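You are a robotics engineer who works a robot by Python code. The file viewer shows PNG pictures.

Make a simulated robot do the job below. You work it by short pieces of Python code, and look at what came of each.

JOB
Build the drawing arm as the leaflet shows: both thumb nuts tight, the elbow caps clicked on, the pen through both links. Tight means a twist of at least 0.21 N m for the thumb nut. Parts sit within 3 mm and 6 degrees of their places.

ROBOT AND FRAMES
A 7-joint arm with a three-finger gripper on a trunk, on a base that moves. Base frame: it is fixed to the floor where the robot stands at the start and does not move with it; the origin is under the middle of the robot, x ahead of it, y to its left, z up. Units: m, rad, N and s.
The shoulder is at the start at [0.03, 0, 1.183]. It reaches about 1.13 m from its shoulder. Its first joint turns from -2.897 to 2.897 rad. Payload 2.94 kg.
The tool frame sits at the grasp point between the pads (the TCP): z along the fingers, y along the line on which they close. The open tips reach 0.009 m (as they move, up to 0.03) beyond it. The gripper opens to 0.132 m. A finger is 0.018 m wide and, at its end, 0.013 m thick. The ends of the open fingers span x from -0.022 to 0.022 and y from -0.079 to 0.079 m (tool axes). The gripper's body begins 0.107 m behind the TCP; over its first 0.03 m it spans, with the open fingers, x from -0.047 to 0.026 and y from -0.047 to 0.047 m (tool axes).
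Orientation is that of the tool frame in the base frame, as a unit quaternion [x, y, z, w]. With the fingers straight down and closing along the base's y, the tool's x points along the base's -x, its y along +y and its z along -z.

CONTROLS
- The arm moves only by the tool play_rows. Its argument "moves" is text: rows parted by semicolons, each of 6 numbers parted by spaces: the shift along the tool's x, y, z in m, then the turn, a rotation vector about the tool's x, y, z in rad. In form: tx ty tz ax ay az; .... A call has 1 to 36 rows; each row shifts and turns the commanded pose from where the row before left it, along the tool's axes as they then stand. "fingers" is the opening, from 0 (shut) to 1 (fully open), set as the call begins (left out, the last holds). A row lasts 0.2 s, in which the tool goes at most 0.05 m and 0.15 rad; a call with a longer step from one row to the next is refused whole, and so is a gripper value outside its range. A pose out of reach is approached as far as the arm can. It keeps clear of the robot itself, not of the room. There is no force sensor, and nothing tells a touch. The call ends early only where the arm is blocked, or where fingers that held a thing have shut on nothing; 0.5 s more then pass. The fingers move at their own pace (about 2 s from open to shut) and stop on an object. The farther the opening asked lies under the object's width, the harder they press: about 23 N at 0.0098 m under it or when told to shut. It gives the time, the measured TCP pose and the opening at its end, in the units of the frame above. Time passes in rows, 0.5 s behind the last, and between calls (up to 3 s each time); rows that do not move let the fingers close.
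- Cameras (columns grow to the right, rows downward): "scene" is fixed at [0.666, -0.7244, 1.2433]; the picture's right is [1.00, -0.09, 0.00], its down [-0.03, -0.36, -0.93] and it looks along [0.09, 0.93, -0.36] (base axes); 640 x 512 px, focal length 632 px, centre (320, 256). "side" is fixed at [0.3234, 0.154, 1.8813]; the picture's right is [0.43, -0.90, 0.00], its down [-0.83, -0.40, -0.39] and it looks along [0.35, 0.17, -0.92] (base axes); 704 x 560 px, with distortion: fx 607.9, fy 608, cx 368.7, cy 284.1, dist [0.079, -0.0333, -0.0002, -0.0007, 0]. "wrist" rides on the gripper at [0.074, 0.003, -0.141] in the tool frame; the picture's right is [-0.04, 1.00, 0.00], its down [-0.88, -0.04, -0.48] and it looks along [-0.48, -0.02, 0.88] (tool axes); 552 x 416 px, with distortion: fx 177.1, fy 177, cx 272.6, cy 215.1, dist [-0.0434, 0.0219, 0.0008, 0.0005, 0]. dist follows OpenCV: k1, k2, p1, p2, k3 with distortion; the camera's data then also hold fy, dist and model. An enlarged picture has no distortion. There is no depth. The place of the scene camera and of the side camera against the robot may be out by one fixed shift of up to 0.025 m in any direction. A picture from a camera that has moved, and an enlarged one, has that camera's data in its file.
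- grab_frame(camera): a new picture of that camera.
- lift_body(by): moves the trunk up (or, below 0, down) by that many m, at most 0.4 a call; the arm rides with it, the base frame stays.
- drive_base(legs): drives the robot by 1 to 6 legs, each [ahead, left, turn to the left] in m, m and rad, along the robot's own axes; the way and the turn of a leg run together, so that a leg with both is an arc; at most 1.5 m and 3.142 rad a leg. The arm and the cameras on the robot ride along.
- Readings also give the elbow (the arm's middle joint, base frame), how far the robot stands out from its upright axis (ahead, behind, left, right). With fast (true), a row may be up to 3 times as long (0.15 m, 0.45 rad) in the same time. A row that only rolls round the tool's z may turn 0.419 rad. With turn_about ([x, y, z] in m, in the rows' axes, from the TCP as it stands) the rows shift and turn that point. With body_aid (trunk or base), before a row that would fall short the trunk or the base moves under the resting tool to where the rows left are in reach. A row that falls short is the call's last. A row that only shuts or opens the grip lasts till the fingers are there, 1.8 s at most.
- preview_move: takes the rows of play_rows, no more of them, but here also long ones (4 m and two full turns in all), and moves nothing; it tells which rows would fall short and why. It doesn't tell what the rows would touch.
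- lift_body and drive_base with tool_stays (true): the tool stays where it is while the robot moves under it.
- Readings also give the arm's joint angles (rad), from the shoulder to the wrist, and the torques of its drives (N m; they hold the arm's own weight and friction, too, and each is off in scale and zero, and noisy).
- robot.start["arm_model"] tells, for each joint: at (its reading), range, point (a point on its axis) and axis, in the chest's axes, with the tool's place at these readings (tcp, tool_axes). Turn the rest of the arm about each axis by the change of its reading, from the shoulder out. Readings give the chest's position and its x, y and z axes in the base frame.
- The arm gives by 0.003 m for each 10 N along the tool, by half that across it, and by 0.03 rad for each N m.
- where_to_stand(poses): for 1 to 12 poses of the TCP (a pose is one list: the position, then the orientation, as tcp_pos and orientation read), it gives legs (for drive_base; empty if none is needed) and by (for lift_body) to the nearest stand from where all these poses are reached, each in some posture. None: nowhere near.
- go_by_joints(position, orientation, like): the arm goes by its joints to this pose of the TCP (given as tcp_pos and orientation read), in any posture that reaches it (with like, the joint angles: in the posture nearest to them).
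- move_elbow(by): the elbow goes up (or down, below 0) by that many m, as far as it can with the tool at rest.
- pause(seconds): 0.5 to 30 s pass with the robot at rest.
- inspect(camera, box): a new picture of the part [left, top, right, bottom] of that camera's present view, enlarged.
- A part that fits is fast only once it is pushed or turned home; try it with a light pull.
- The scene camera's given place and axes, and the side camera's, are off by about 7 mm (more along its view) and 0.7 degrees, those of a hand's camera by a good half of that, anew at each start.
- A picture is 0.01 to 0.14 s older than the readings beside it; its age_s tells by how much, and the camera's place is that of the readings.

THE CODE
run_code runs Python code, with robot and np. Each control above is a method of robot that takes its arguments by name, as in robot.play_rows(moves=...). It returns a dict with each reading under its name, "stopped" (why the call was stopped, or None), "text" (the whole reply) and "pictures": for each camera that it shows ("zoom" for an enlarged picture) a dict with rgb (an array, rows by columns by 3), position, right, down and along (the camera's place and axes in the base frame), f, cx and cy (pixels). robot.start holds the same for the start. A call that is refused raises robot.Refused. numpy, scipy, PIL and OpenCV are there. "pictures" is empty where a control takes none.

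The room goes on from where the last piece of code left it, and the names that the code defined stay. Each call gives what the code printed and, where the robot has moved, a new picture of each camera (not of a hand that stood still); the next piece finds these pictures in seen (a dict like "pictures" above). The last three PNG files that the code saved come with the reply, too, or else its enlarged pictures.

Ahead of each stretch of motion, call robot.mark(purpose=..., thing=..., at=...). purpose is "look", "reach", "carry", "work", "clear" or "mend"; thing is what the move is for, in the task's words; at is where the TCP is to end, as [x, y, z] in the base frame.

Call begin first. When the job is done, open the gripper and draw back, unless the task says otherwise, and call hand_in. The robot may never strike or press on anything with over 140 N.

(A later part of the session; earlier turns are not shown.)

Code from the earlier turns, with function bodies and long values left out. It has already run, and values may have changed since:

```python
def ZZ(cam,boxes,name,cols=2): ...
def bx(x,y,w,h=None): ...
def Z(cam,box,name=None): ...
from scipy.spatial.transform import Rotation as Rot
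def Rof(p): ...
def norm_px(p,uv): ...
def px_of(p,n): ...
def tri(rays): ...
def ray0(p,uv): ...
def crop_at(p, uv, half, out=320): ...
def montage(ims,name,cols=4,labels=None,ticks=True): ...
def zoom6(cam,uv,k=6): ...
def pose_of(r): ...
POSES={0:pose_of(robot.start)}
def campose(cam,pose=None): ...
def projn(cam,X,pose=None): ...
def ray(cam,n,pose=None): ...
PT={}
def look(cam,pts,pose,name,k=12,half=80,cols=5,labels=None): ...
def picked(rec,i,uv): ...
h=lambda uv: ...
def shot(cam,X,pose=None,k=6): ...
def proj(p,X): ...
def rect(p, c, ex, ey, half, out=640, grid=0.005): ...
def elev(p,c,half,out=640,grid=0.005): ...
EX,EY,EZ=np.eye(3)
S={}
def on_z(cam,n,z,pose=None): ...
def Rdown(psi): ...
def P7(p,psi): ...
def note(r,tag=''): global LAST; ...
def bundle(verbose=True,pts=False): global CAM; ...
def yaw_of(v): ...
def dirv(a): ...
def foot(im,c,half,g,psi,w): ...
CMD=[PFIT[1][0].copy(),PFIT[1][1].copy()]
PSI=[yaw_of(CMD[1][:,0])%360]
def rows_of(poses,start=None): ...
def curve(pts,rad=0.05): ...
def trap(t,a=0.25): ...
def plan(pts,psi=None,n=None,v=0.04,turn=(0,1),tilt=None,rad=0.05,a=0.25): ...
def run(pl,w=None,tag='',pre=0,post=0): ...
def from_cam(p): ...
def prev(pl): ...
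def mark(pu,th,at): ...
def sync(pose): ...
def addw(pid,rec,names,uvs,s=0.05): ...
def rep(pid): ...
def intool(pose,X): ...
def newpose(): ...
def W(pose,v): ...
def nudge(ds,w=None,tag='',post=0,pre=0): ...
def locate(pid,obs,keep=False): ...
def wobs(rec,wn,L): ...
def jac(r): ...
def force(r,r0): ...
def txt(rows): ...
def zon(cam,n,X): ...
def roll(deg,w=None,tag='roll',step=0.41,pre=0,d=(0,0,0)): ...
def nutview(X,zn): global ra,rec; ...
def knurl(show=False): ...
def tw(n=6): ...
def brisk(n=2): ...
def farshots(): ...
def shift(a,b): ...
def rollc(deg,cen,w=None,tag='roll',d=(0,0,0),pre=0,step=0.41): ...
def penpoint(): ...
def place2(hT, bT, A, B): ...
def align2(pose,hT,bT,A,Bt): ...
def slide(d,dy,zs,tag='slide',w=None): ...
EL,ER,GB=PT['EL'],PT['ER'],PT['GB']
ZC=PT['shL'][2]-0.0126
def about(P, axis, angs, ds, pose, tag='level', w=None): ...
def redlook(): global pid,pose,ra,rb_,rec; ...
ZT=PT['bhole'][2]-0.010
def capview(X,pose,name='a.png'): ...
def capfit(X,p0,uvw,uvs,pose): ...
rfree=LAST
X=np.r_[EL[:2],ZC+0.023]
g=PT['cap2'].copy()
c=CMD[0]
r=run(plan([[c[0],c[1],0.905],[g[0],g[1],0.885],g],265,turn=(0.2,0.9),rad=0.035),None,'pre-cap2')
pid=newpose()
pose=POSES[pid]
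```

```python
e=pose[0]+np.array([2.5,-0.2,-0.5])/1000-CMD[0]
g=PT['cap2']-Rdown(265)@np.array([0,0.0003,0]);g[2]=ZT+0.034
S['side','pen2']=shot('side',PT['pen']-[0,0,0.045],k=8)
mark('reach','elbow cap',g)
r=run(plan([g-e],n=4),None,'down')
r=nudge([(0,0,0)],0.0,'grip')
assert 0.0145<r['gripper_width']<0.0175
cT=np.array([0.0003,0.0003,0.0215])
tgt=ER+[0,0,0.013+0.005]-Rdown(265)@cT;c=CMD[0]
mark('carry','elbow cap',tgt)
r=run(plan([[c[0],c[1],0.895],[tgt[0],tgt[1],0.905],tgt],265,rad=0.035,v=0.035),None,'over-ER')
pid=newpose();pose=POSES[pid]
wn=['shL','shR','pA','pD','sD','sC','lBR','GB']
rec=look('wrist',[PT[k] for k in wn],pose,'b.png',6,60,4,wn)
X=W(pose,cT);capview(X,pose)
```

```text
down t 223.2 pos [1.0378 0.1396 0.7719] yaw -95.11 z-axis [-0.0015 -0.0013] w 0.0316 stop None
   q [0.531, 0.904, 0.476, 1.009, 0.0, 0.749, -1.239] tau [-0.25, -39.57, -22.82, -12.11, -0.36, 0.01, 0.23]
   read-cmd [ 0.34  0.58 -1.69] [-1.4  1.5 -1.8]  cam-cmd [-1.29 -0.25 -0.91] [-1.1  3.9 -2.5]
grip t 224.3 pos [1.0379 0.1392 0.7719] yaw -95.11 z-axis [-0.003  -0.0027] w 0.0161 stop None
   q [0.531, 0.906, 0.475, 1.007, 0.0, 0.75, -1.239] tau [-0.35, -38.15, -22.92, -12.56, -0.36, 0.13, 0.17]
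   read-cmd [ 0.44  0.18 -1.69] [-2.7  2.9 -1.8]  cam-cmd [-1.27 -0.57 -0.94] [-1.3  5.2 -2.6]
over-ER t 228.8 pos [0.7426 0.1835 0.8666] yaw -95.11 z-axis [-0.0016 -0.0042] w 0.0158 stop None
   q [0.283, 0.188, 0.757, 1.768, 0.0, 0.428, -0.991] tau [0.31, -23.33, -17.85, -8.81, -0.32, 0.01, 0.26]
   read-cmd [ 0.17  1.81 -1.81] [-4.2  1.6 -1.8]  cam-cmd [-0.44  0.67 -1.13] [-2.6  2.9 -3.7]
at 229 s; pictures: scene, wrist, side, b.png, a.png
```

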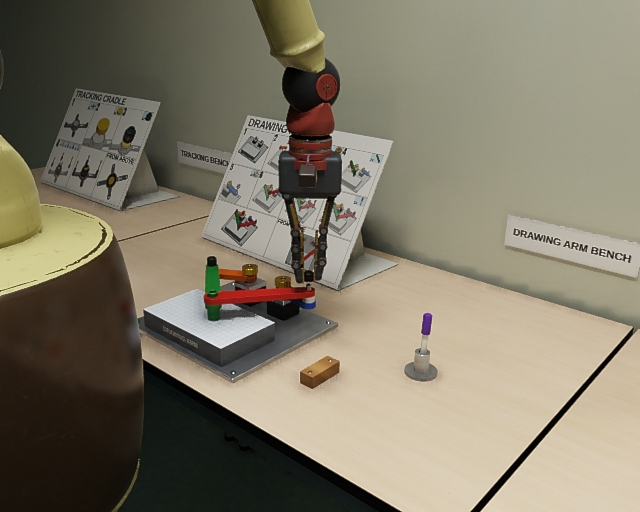

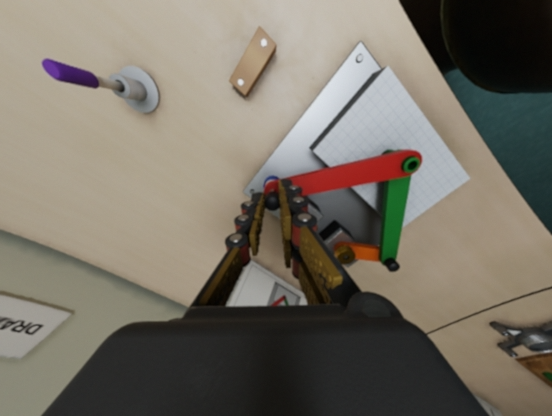

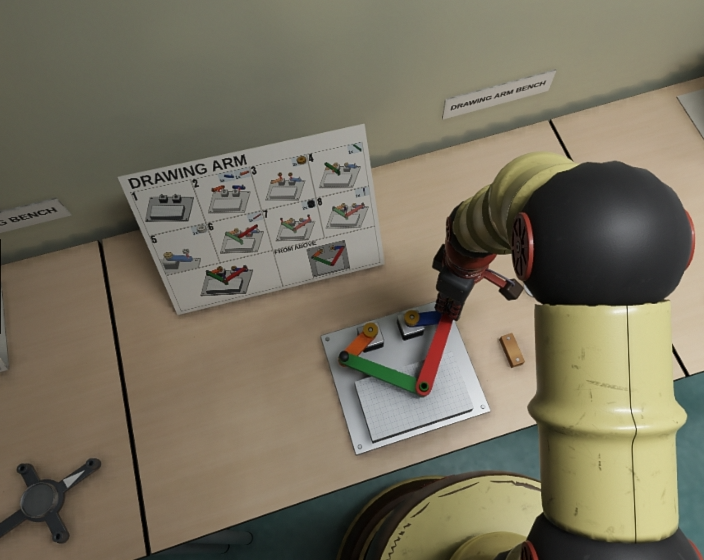

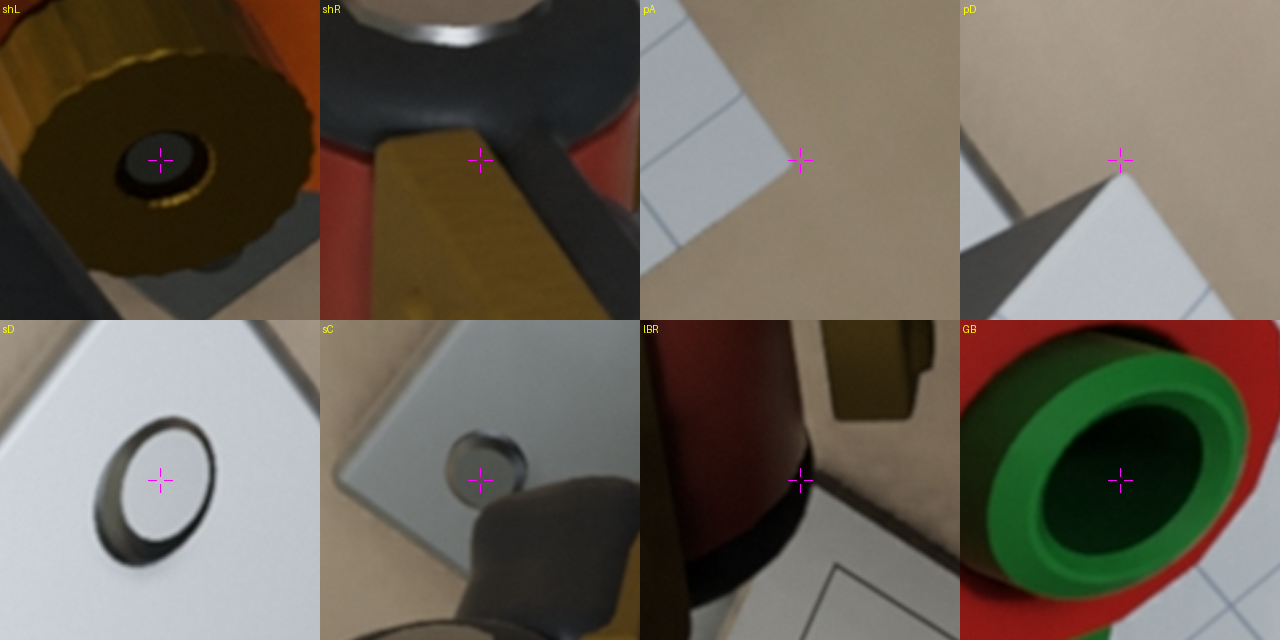

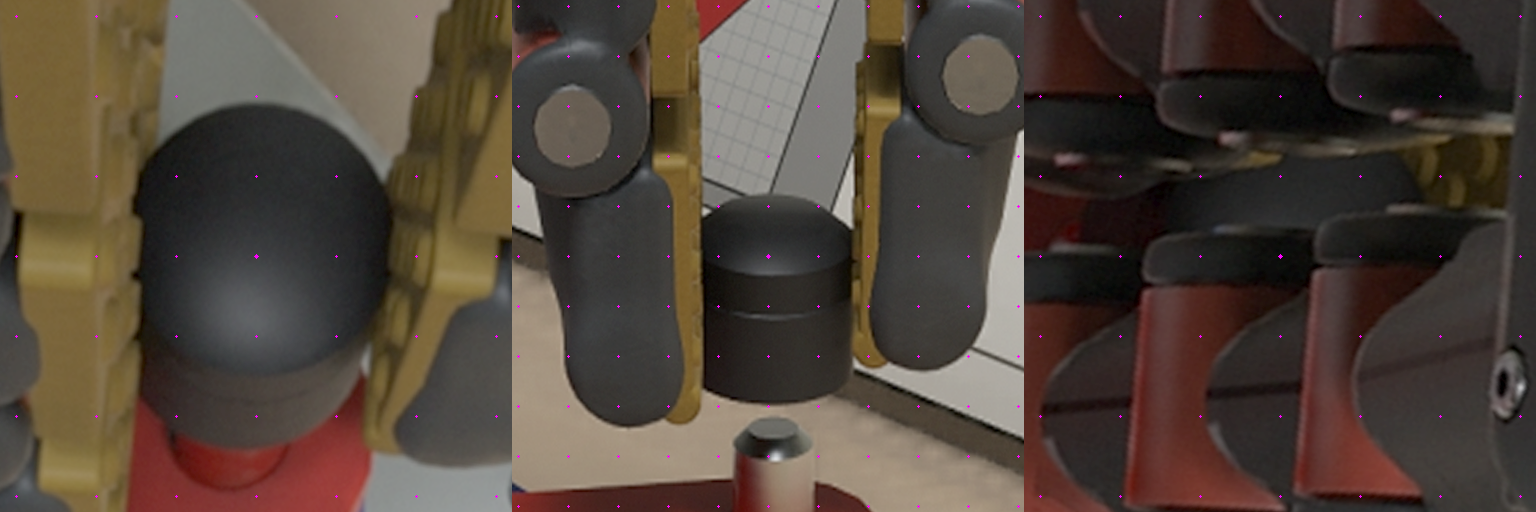

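```python
p0=pose
pose=locate(pid,wobs(rec,wn,[(0,(158.5,158),.07),(2,(795,163),.15),(3,(1124,169),.15),(4,(165.5,485),.05),(5,(480.5,477),.07),(7,(1122,480),.15)]))
cT=capfit(X,p0,(255,238),(769,239),pose)
e=(W(pose,cT+[0,0,0.013])-ER)*1000;print(e);rfree=LAST
r=nudge([(-e[0],-e[1],-1),(-e[0],-e[1],-e[2]+1),(-e[0],-e[1],-e[2]-1),(-e[0],-e[1],-e[2]-3)],tag='start');F=force(r,rfree)
pid=newpose();pose=POSES[pid]
X=ER+[0,0,0.010];capview(X,pose)
```

```text
loc [ 0.33  0.08  0.36 -0.23  0.51  2.39] maxres 1.7
true [0.7423 0.1824 0.8676] yaw -95.07 z-axis [-0.0034 -0.0029] true-cmd [-0.1   0.75 -0.77] [-2.9  3.4 -1.3]
in tool [-0.3428  0.5073 20.4672] gap 0.0209063730224274
[-0.3699  1.309   5.2598]
start t 229.9 pos [0.7429 0.1821 0.8586] yaw -95.11 z-axis [-0.0016 -0.0042] w 0.0158 stop None
   q [0.286, 0.202, 0.764, 1.761, 0.0, 0.414, -0.995] tau [0.22, -22.35, -18.73, -9.06, -0.36, 0.02, 0.19]
   read-cmd [ 0.1   1.72 -1.55] [-4.2  1.6 -1.8]  cam-cmd [-0.5   1.25 -0.25] [-2.2  3.2 -1.7]
   force on the world [ 0.2 -0.1  0.2] (big joints only [ 0.9  0.7 -1.2] ) twist -0.07
at 230 s; pictures: scene, wrist, side, a.png
```

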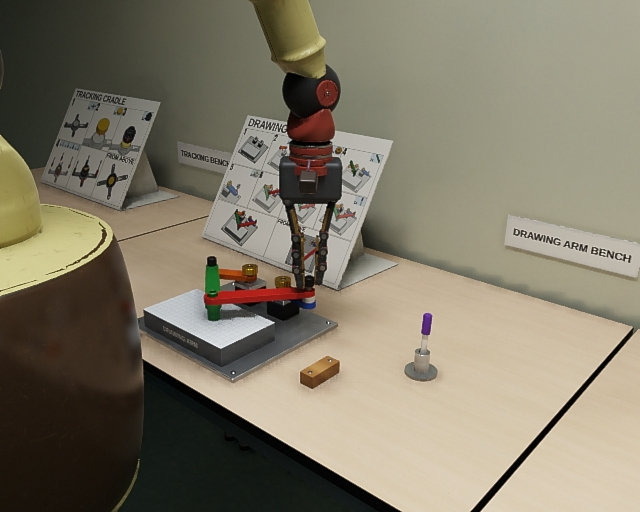

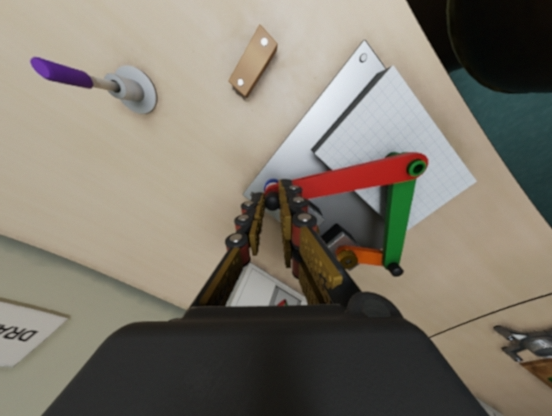

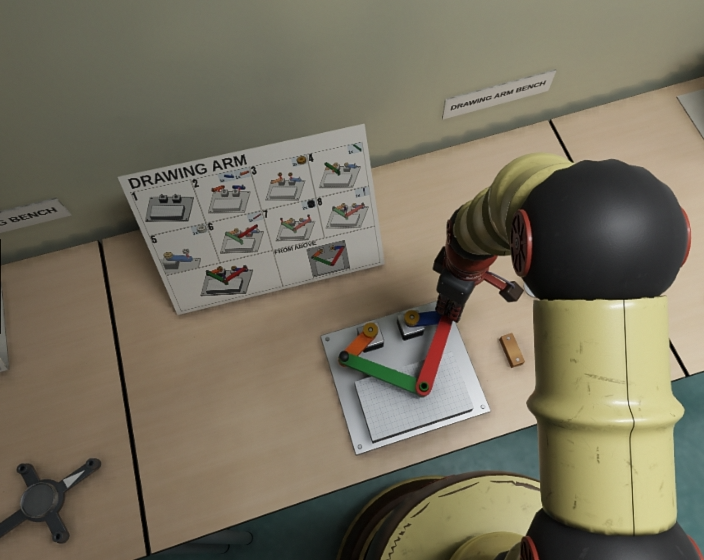

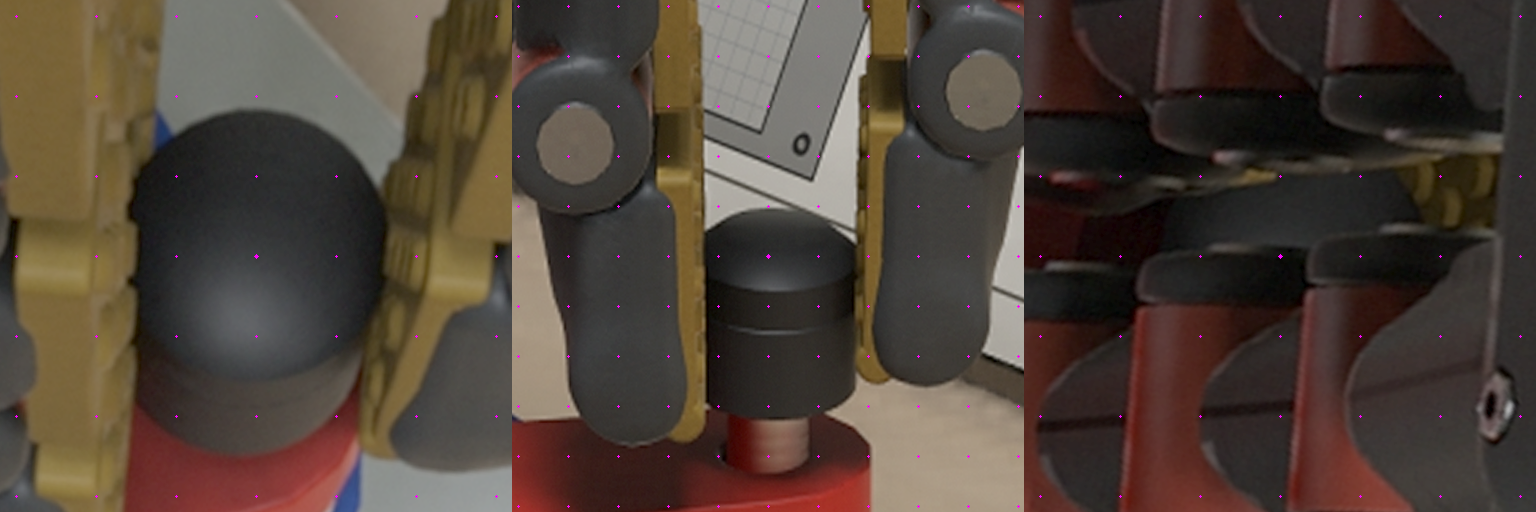

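```python
mark('work','elbow cap',CMD[0]-[0,0,0.0065])
r=nudge([(-0.3,0,-2),(-0.3,0,-5),(-0.3,0,-8.5),(-0.3,0,-12)],tag='press');F=force(r,rfree)
pid=newpose();pose=POSES[pid]
X=np.r_[ER[:2],ZC+0.033];capview(X,pose,'a.png')
r=nudge([(0,0,3.8),(0,0,7.6)],tag='pull');F=force(r,rfree)
pid=newpose();pose=POSES[pid];capview(X,pose,'b.png')
```

```text
press t 231.1 pos [0.7437 0.18   0.8525] yaw -95.11 z-axis [0.0001 0.0028] w 0.0158 stop None
   q [0.288, 0.215, 0.773, 1.754, 0.005, 0.396, -1.0] tau [0.63, -16.24, -12.14, -5.68, -0.64, -0.21, 0.26]
   read-cmd [ 1.2  -0.38  4.35] [ 2.8 -0.1 -1.8]  cam-cmd [-1.43  0.25  4.87] [ 1.4 -1.7 -2.6]
   force on the world [  1.6  -1.5 -15.9] (big joints only [  0.2  -0.7 -14.6] ) twist 0.00
pull t 231.7 pos [0.7438 0.1801 0.8525] yaw -95.11 z-axis [0.0015 0.0013] w 0.0158 stop None
   q [0.286, 0.209, 0.773, 1.759, 0.003, 0.394, -0.998] tau [1.87, -24.67, -18.35, -7.78, -0.48, 0.71, 0.14]
   read-cmd [ 1.3  -0.28 -3.25] [ 1.4 -1.5 -1.8]  cam-cmd [-1.34  0.33 -2.8 ] [ 0.5 -1.1 -2.3]
   force on the world [-1.3 -3.4  4.6] (big joints only [-1.3 -4.6  5.5] ) twist -0.12
at 232 s; pictures: scene, wrist, side, a.png, b.png
```

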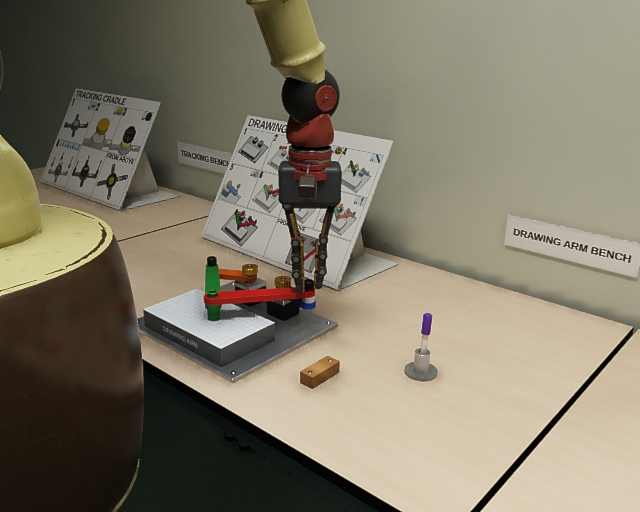

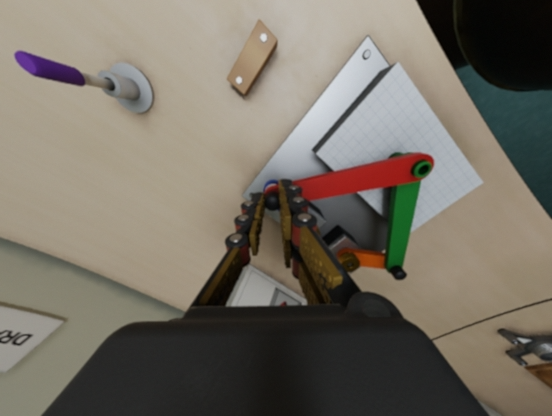

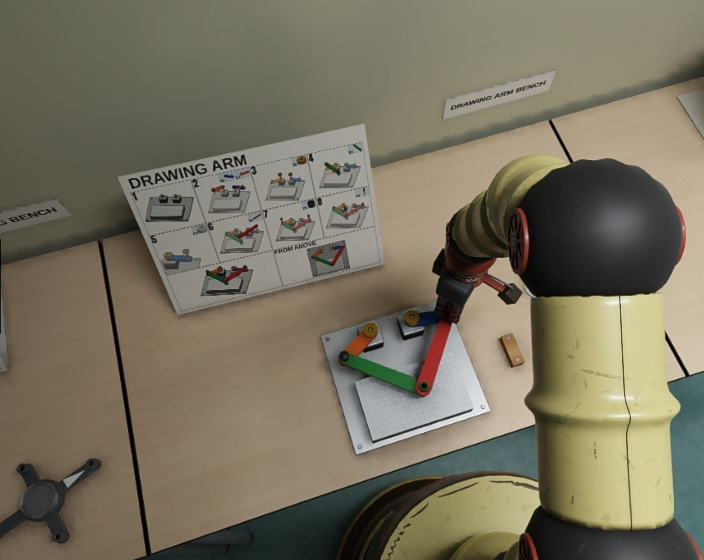

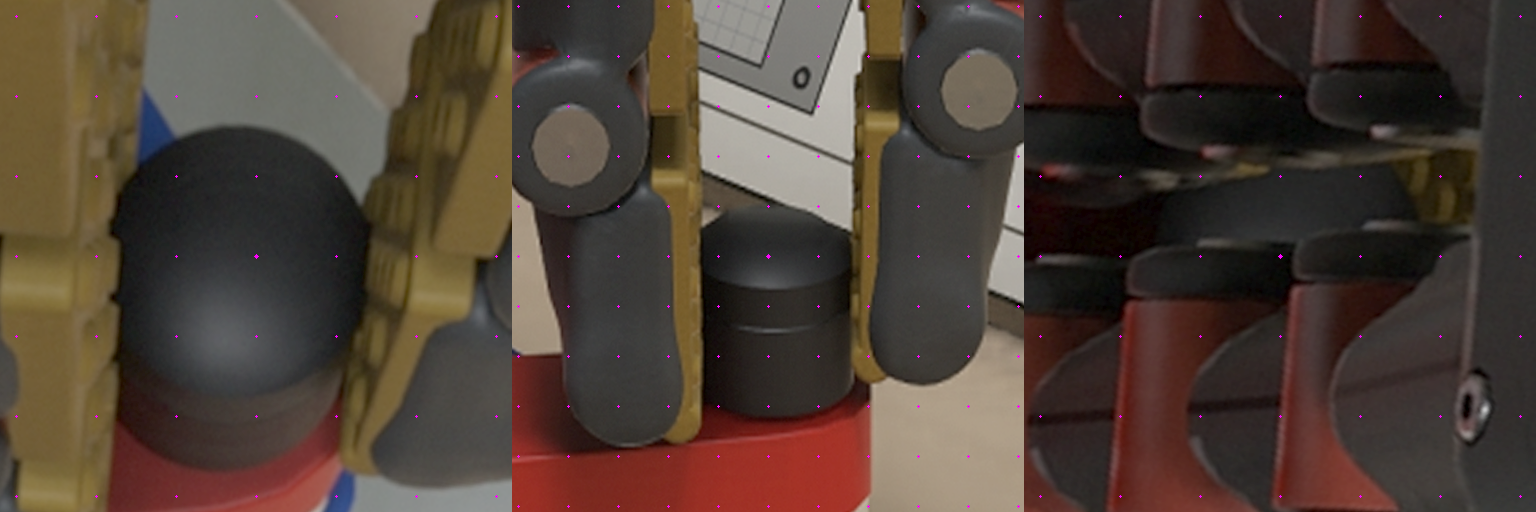

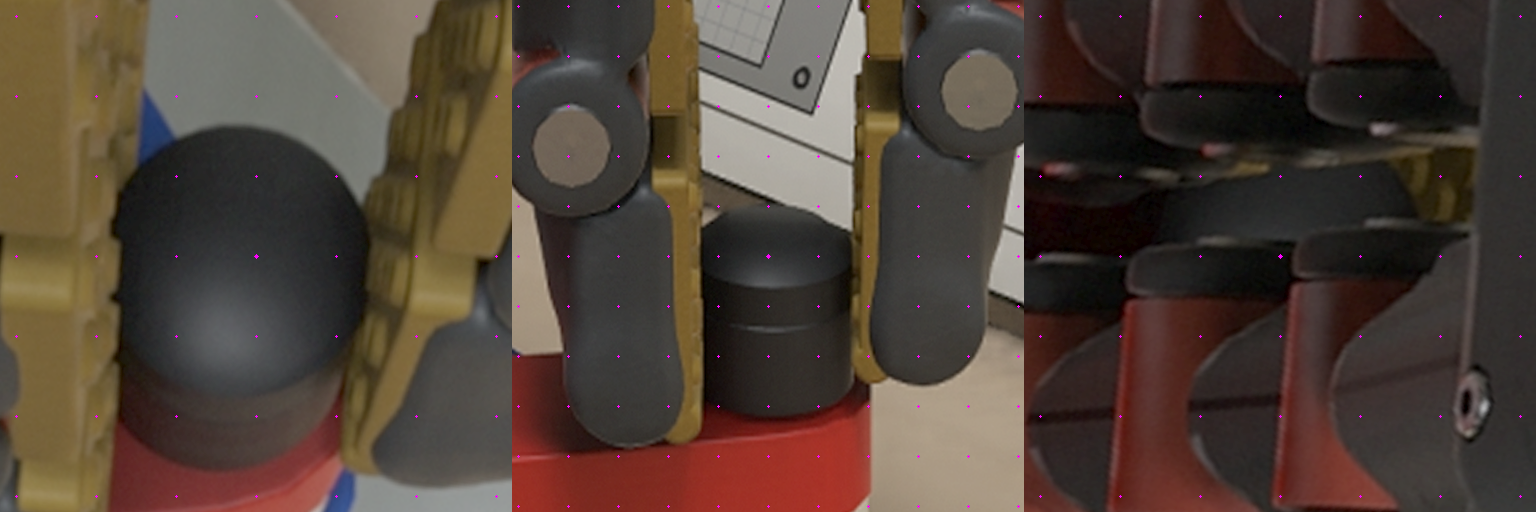

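```python
Pn=PT['pen'];print(Pn)
c=Pn-[0,0,0.045]
i1=elev(shot('scene',c,k=6),c,0.055,770)
i2=elev(S['side','pen2'],c,0.055,770)
i3=rect(S['side','pen2'],np.r_[Pn[:2],ZT+0.004],EX,EY,0.055,770)
montage([i1,i2],'a.png',2,ticks=False);montage([i3],'b.png',1,ticks=False)
```

```text
[0.9001 0.05   0.8344]
at 232 s; pictures: a.png, b.png
```

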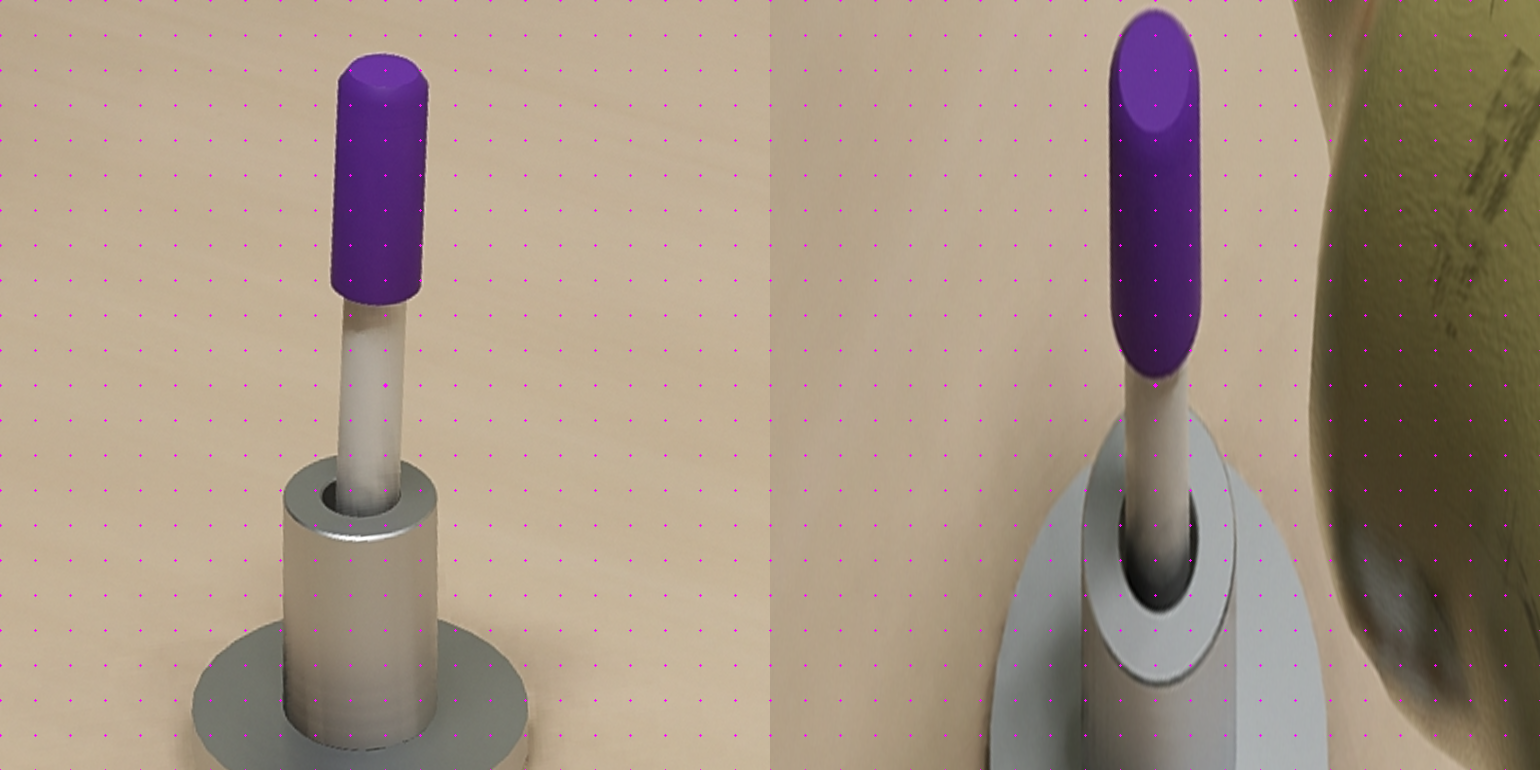

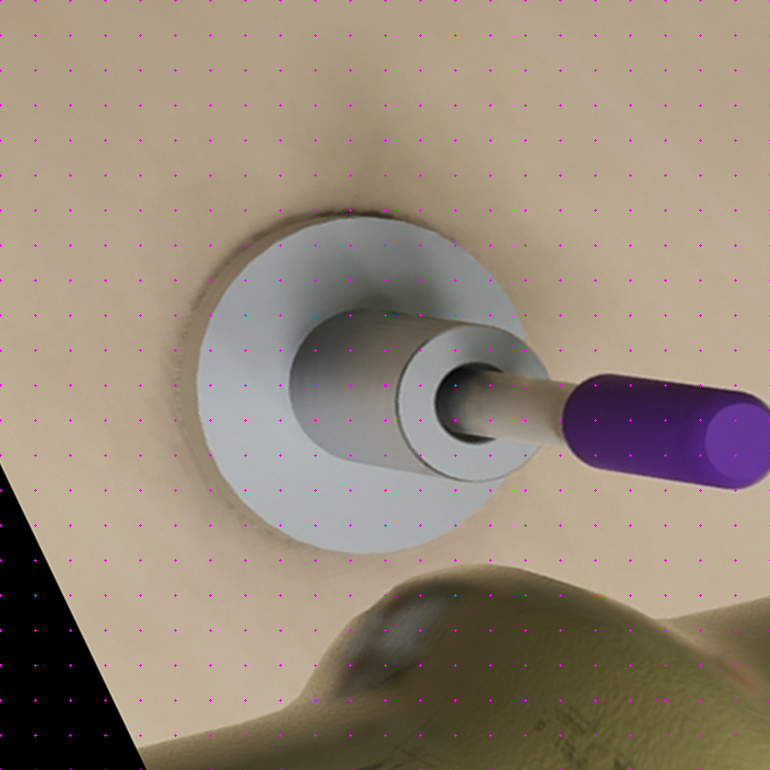

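```python
mark('clear','elbow cap',CMD[0])
r=nudge([(0,0,-1.2),(0,0,-1.2)],0.032,'open')
ST=Pn+[-0.0033,0,0];g=ST-Rdown(275)@np.array([0,0.0004,0]);g[2]=Pn[2]+0.042;c=CMD[0]
mark('reach','pen',g)
r=run(plan([[c[0],c[1],0.915],[g[0],g[1],0.915],g],275,turn=(0.2,0.9),rad=0.03,v=0.035),None,'pre-pen')
pid=newpose();pose=POSES[pid]
wn=['pen','sD','sC']
rec=look('wrist',[PT[k] for k in wn],pose,'b.png',6,60,4,wn)
ra=look('scene',[GB],None,'a.png',12,80,3);rb_=look('side',[GB],None,'c.png',12,80,3)
```

```text
open t 232.7 pos [0.7424 0.1804 0.8527] yaw -95.11 z-axis [-0.0013  0.0015] w 0.0312 stop None
   q [0.288, 0.208, 0.773, 1.761, 0.002, 0.394, -1.0] tau [0.2, -23.48, -18.39, -8.23, -0.3, 0.12, 0.27]
   read-cmd [-0.1   0.02 -1.85] [ 1.5  1.4 -1.8]  cam-cmd [-0.82 -1.12 -0.73] [ 0.2 -0.9 -3. ]
pre-pen t 235.8 pos [0.8977 0.0518 0.8739] yaw -85.06 z-axis [0.0042 0.0016] w 0.0312 stop None
   q [0.623, 0.379, 0.654, 1.522, 0.005, 0.579, -1.515] tau [0.42, -29.02, -20.49, -10.55, -0.26, -0.03, 0.17]
   read-cmd [ 0.55  1.73 -2.45] [ 1.6 -4.2 -1. ]  cam-cmd [-1.36  0.58 -1.87] [ 1.2 -2.6  0.2]
at 236 s; pictures: scene, wrist, side, b.png, a.png, c.png
```

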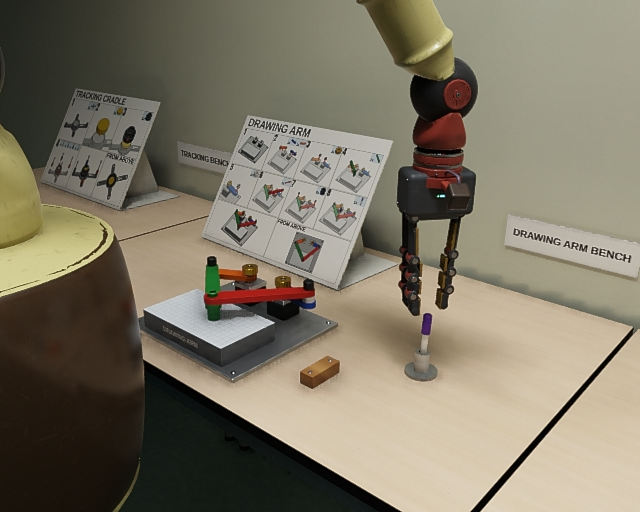

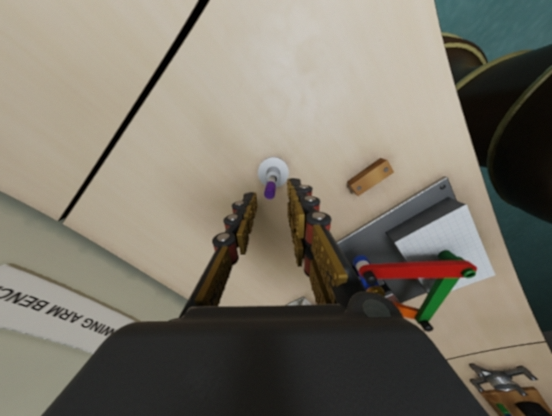

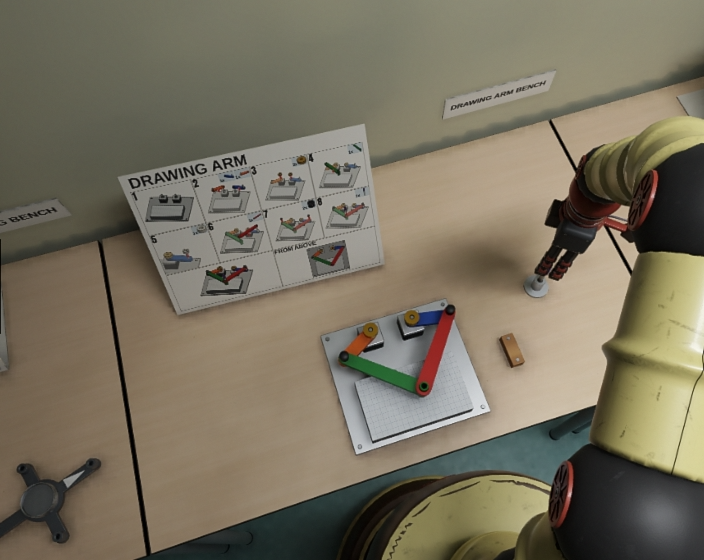

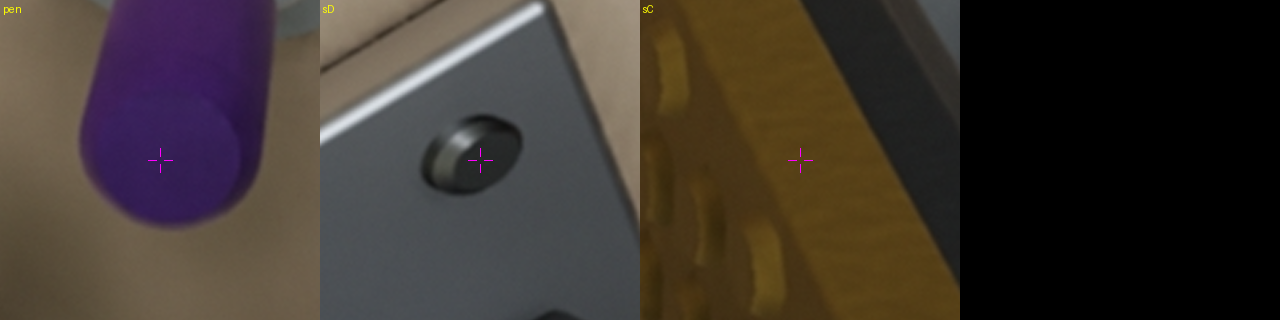

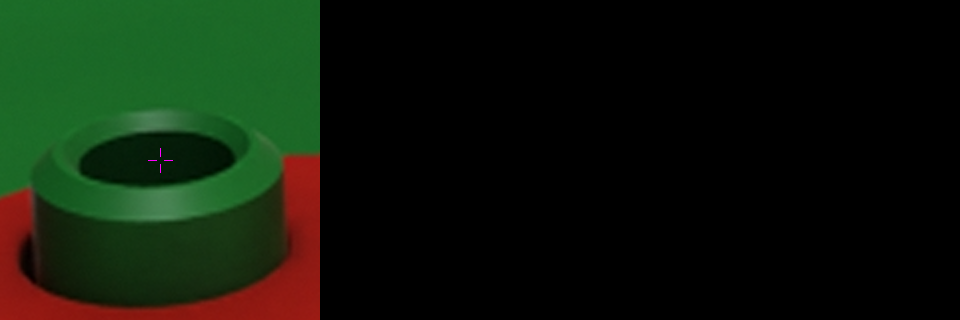

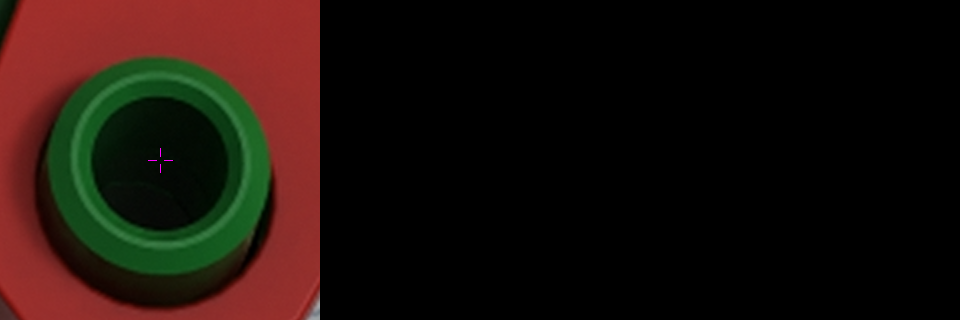

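```python
GB=tri([ray('scene',picked(ra,0,(157,159))),ray('side',picked(rb_,0,(160.5,163.5)))])[0];print(GB,(GB-PT['GB'])*1000)
pose=locate(pid,wobs(rec,wn,[(0,(167,159),.1),(1,(487,159),.08)]))
e=pose[0]-CMD[0];g=ST-Rdown(275)@np.array([0,0.0004,0]);g[2]=Pn[2]+0.003
mark('reach','pen',g)
r=run(plan([g-e],n=4,tilt=[0,0.001,0]),None,'down');rfree=r
r=nudge([(0,0,0)],0.0,'grip');force(r,rfree)
pid=newpose();pose=POSES[pid]
c=ST-[0,0,0.045]
i1=elev(shot('scene',c,k=6),c,0.055,770);i2=elev(shot('side',c,k=8),c,0.055,770)
montage([i1,i2],'a.png',2,ticks=False)
rec=look('wrist',[ST],pose,'b.png',6,160,2)
```

```text
[0.5927 0.1685 0.8257] [-0.2138 -0.1313  0.1231]
loc [ 0.48  0.14 -0.1   0.04 -0.13 -0.11] maxres 0.1
true [0.8963 0.0508 0.8744] yaw -84.99 z-axis [0.0027 0.0012] true-cmd [-0.89  0.72 -1.98] [ 1.2 -2.7  0.1]
down t 237.1 pos [0.8973 0.0519 0.8377] yaw -84.89 z-axis [-0.0001  0.0028] w 0.0312 stop None
   q [0.623, 0.44, 0.674, 1.491, 0.005, 0.531, -1.515] tau [0.22, -28.47, -20.05, -10.56, -0.34, -0.01, 0.21]
   read-cmd [-0.74  2.55 -1.63] [ 2.8 -0.9  1.8]  cam-cmd [-2.1   1.94 -0.73] [ 1.5 -3.3  0.3]
grip t 238.2 pos [0.8977 0.0521 0.8377] yaw -84.89 z-axis [-0.0001  0.0028] w 0.0119 stop None
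   q [0.623, 0.442, 0.674, 1.489, 0.005, 0.534, -1.515] tau [0.22, -29.39, -20.53, -10.13, -0.24, 0.12, 0.22]
   read-cmd [-0.34  2.75 -1.63] [ 2.8 -0.9  1.8]  cam-cmd [-1.78  2.03 -0.83] [ 1.4 -2.   0.3]
   force on the world [-0.7  0.3  1.5] (big joints only [-1.8 -0.3  2.9] ) twist 0.01
at 238 s; pictures: scene, wrist, side, a.png, b.png
```

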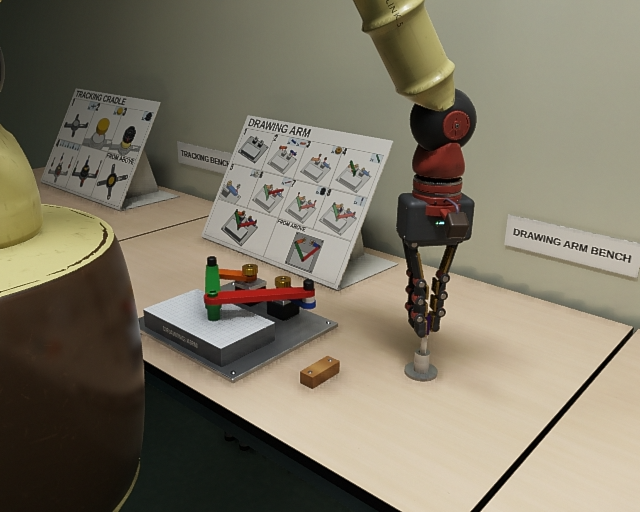

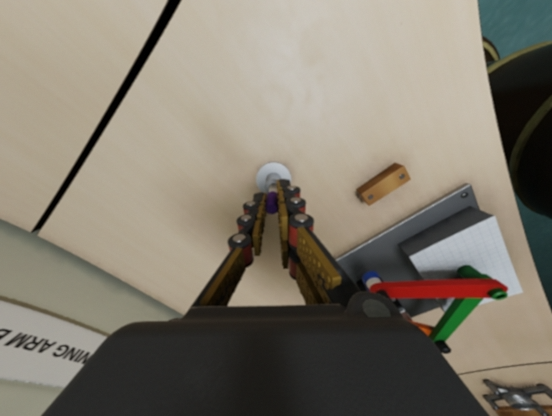

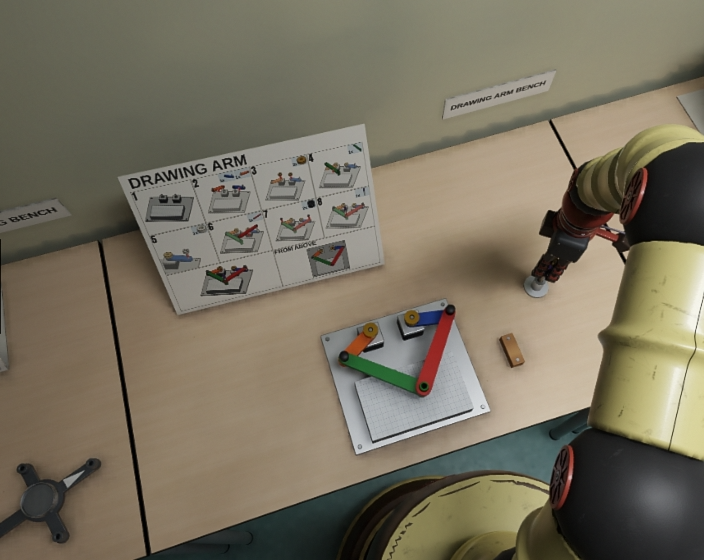

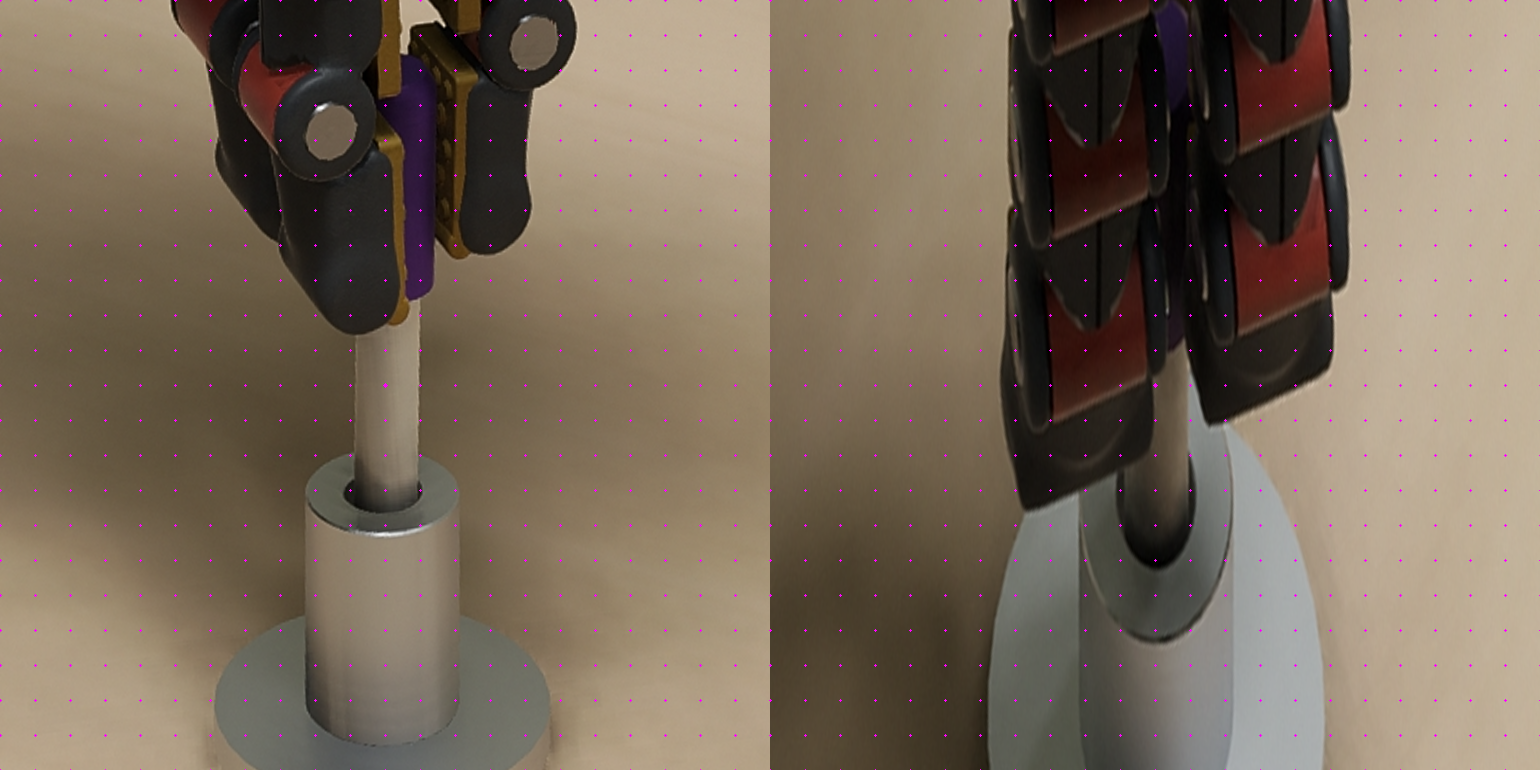

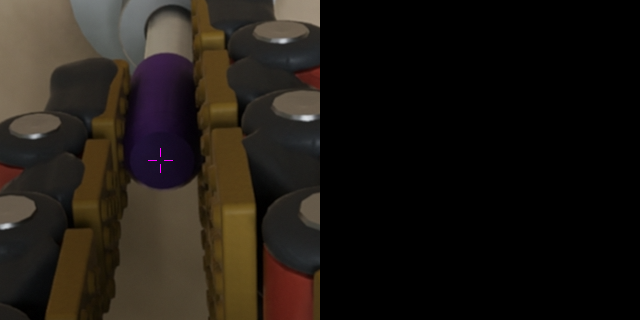

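```python
tgt=np.r_[GB[:2],0.932]-Rdown(275)@np.array([0,0.0004,0])-np.array([-0.0005,0.0005,0]);c=CMD[0]
mark('carry','pen',tgt)
pl=plan([[c[0],c[1],0.97],[tgt[0],tgt[1],0.972],tgt],275,rad=0.035,v=0.03,tilt=[0,0.001,0]);prev(pl)
r=run(pl,None,'over-GB')
pid=newpose();pose=POSES[pid]
def penview(c,half=0.055):
    global PV
    PV=[shot('scene',c,k=6),shot('side',c,k=8),shot('wrist',c,pose,k=6)]
    montage([elev(p,c,half,660) for p in PV[:2]],'a.png',2,ticks=False)
cv=np.r_[GB[:2],0.86];penview(cv)
wn=['shL','shR','pA','pD','sD','pC','GB']
rec=look('wrist',[PT[k] for k in wn],pose,'b.png',6,60,4,wn)
```

```text
22 rows 0.02863691887328148 4.355824149322278e-19
every row is in reach
over-GB t 243.5 pos [0.5946 0.1701 0.9294] yaw -84.89 z-axis [-0.0001  0.0028] w 0.0119 stop None
   q [0.103, -0.176, 0.778, 2.131, 0.005, 0.407, -0.995] tau [0.38, -13.12, -15.59, -8.93, -0.42, 0.01, 0.27]
   read-cmd [ 1.05  2.11 -2.6 ] [ 2.8 -0.9  1.8]  cam-cmd [-0.48  3.33 -2.77] [ 1.7 -0.5  1.2]
at 244 s; pictures: scene, wrist, side, a.png, b.png
```

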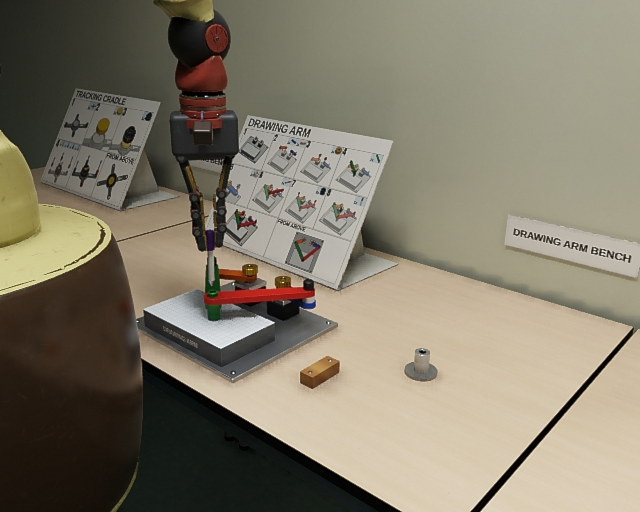

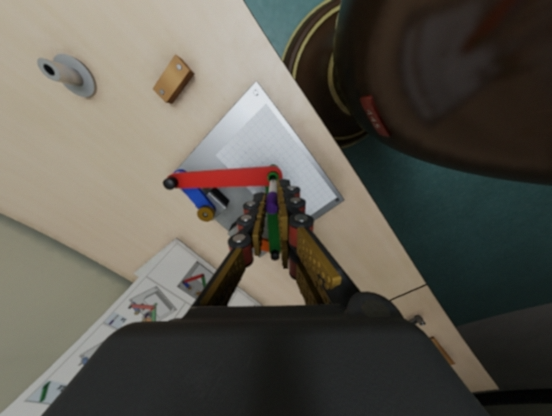

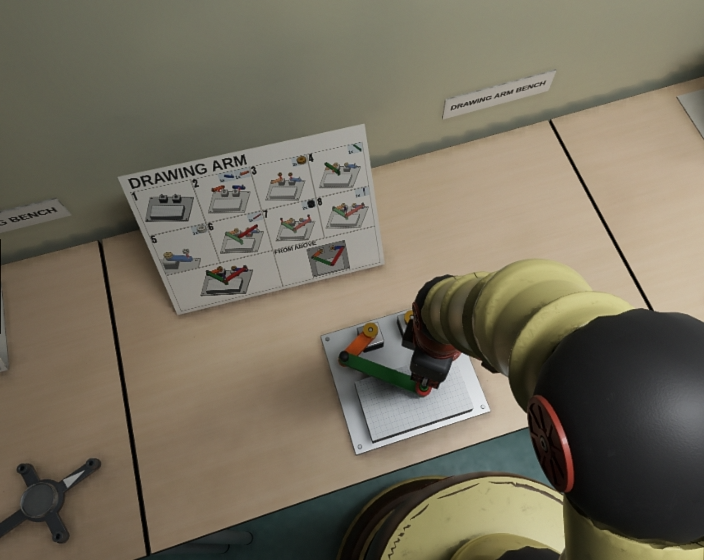

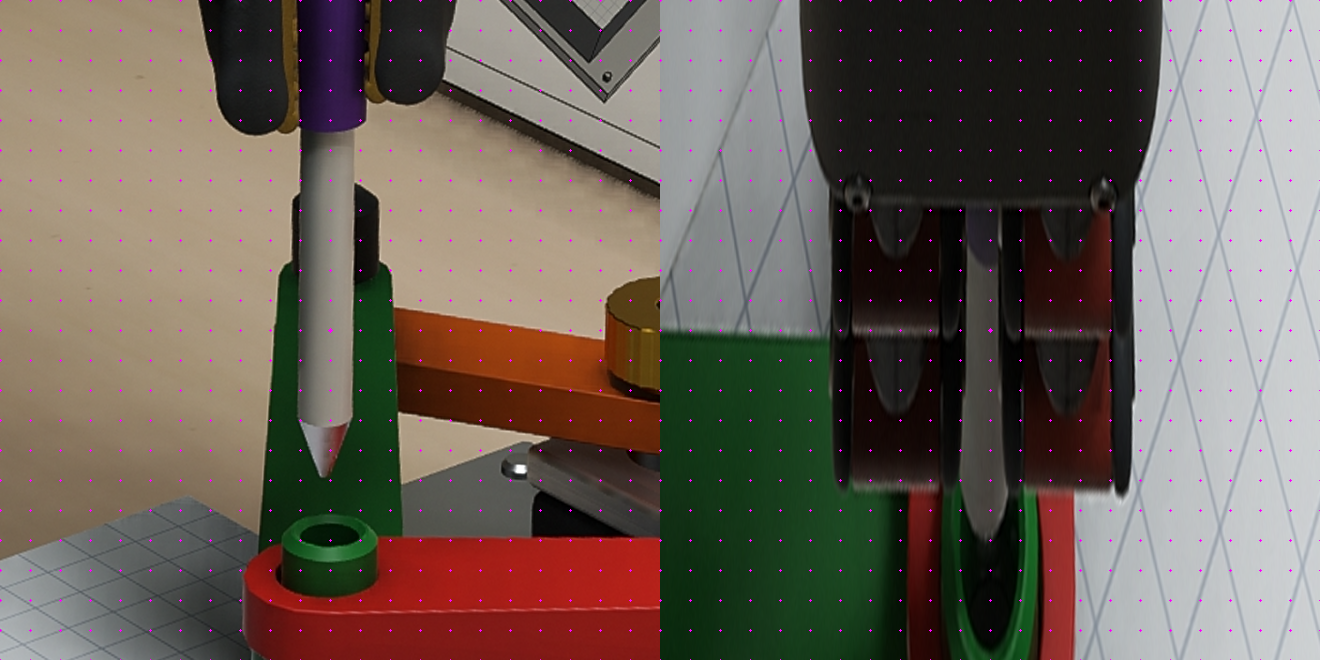

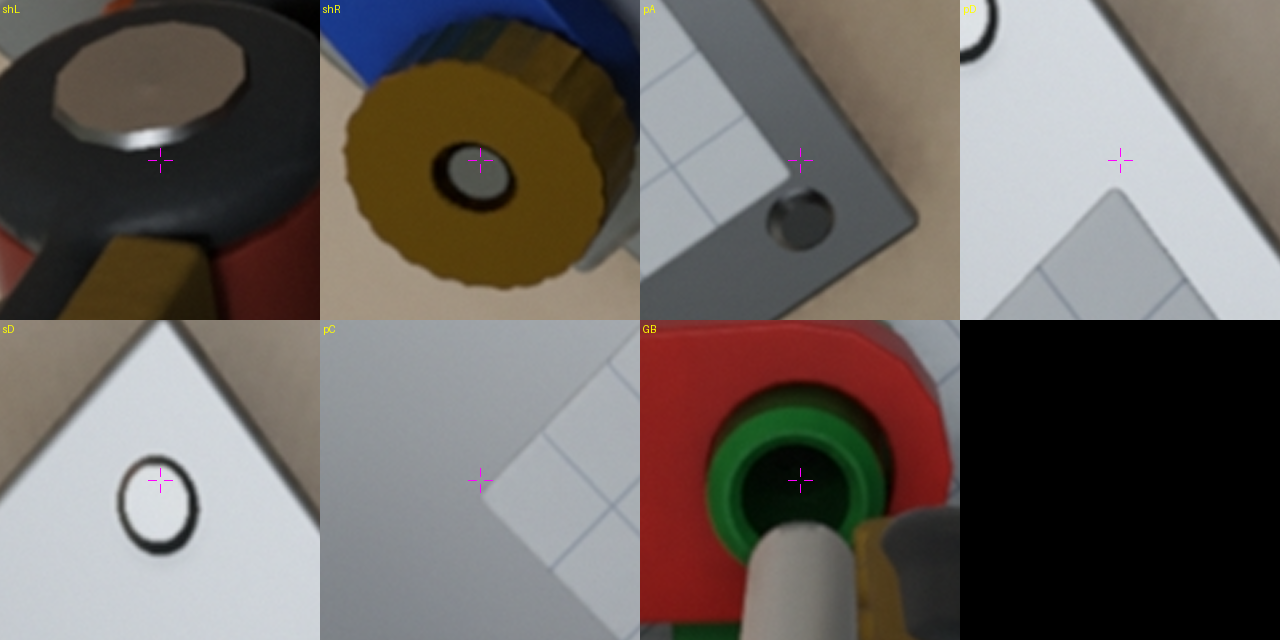

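```python
print(CMD[0], PSI, LAST['tcp_pos'], LAST.keys())
print(GB)
penview(np.array([GB[0],GB[1],0.84]))
```

```text
[0.5936 0.168  0.932 ] [275] [0.5946, 0.1701, 0.9294] dict_keys(['stopped', 'text', 't', 'tcp_pos', 'orientation', 'gripper_width', 'joint angles', 'joint torques', 'elbow', "joints allow a turn about the tool's z of", 'trunk travel left (down, up)', 'robot x, y, heading', 'stands out', 'chest position', 'chest axes', 'pictures'])
[0.5927 0.1685 0.8257]
at 244 s; pictures: a.png
```

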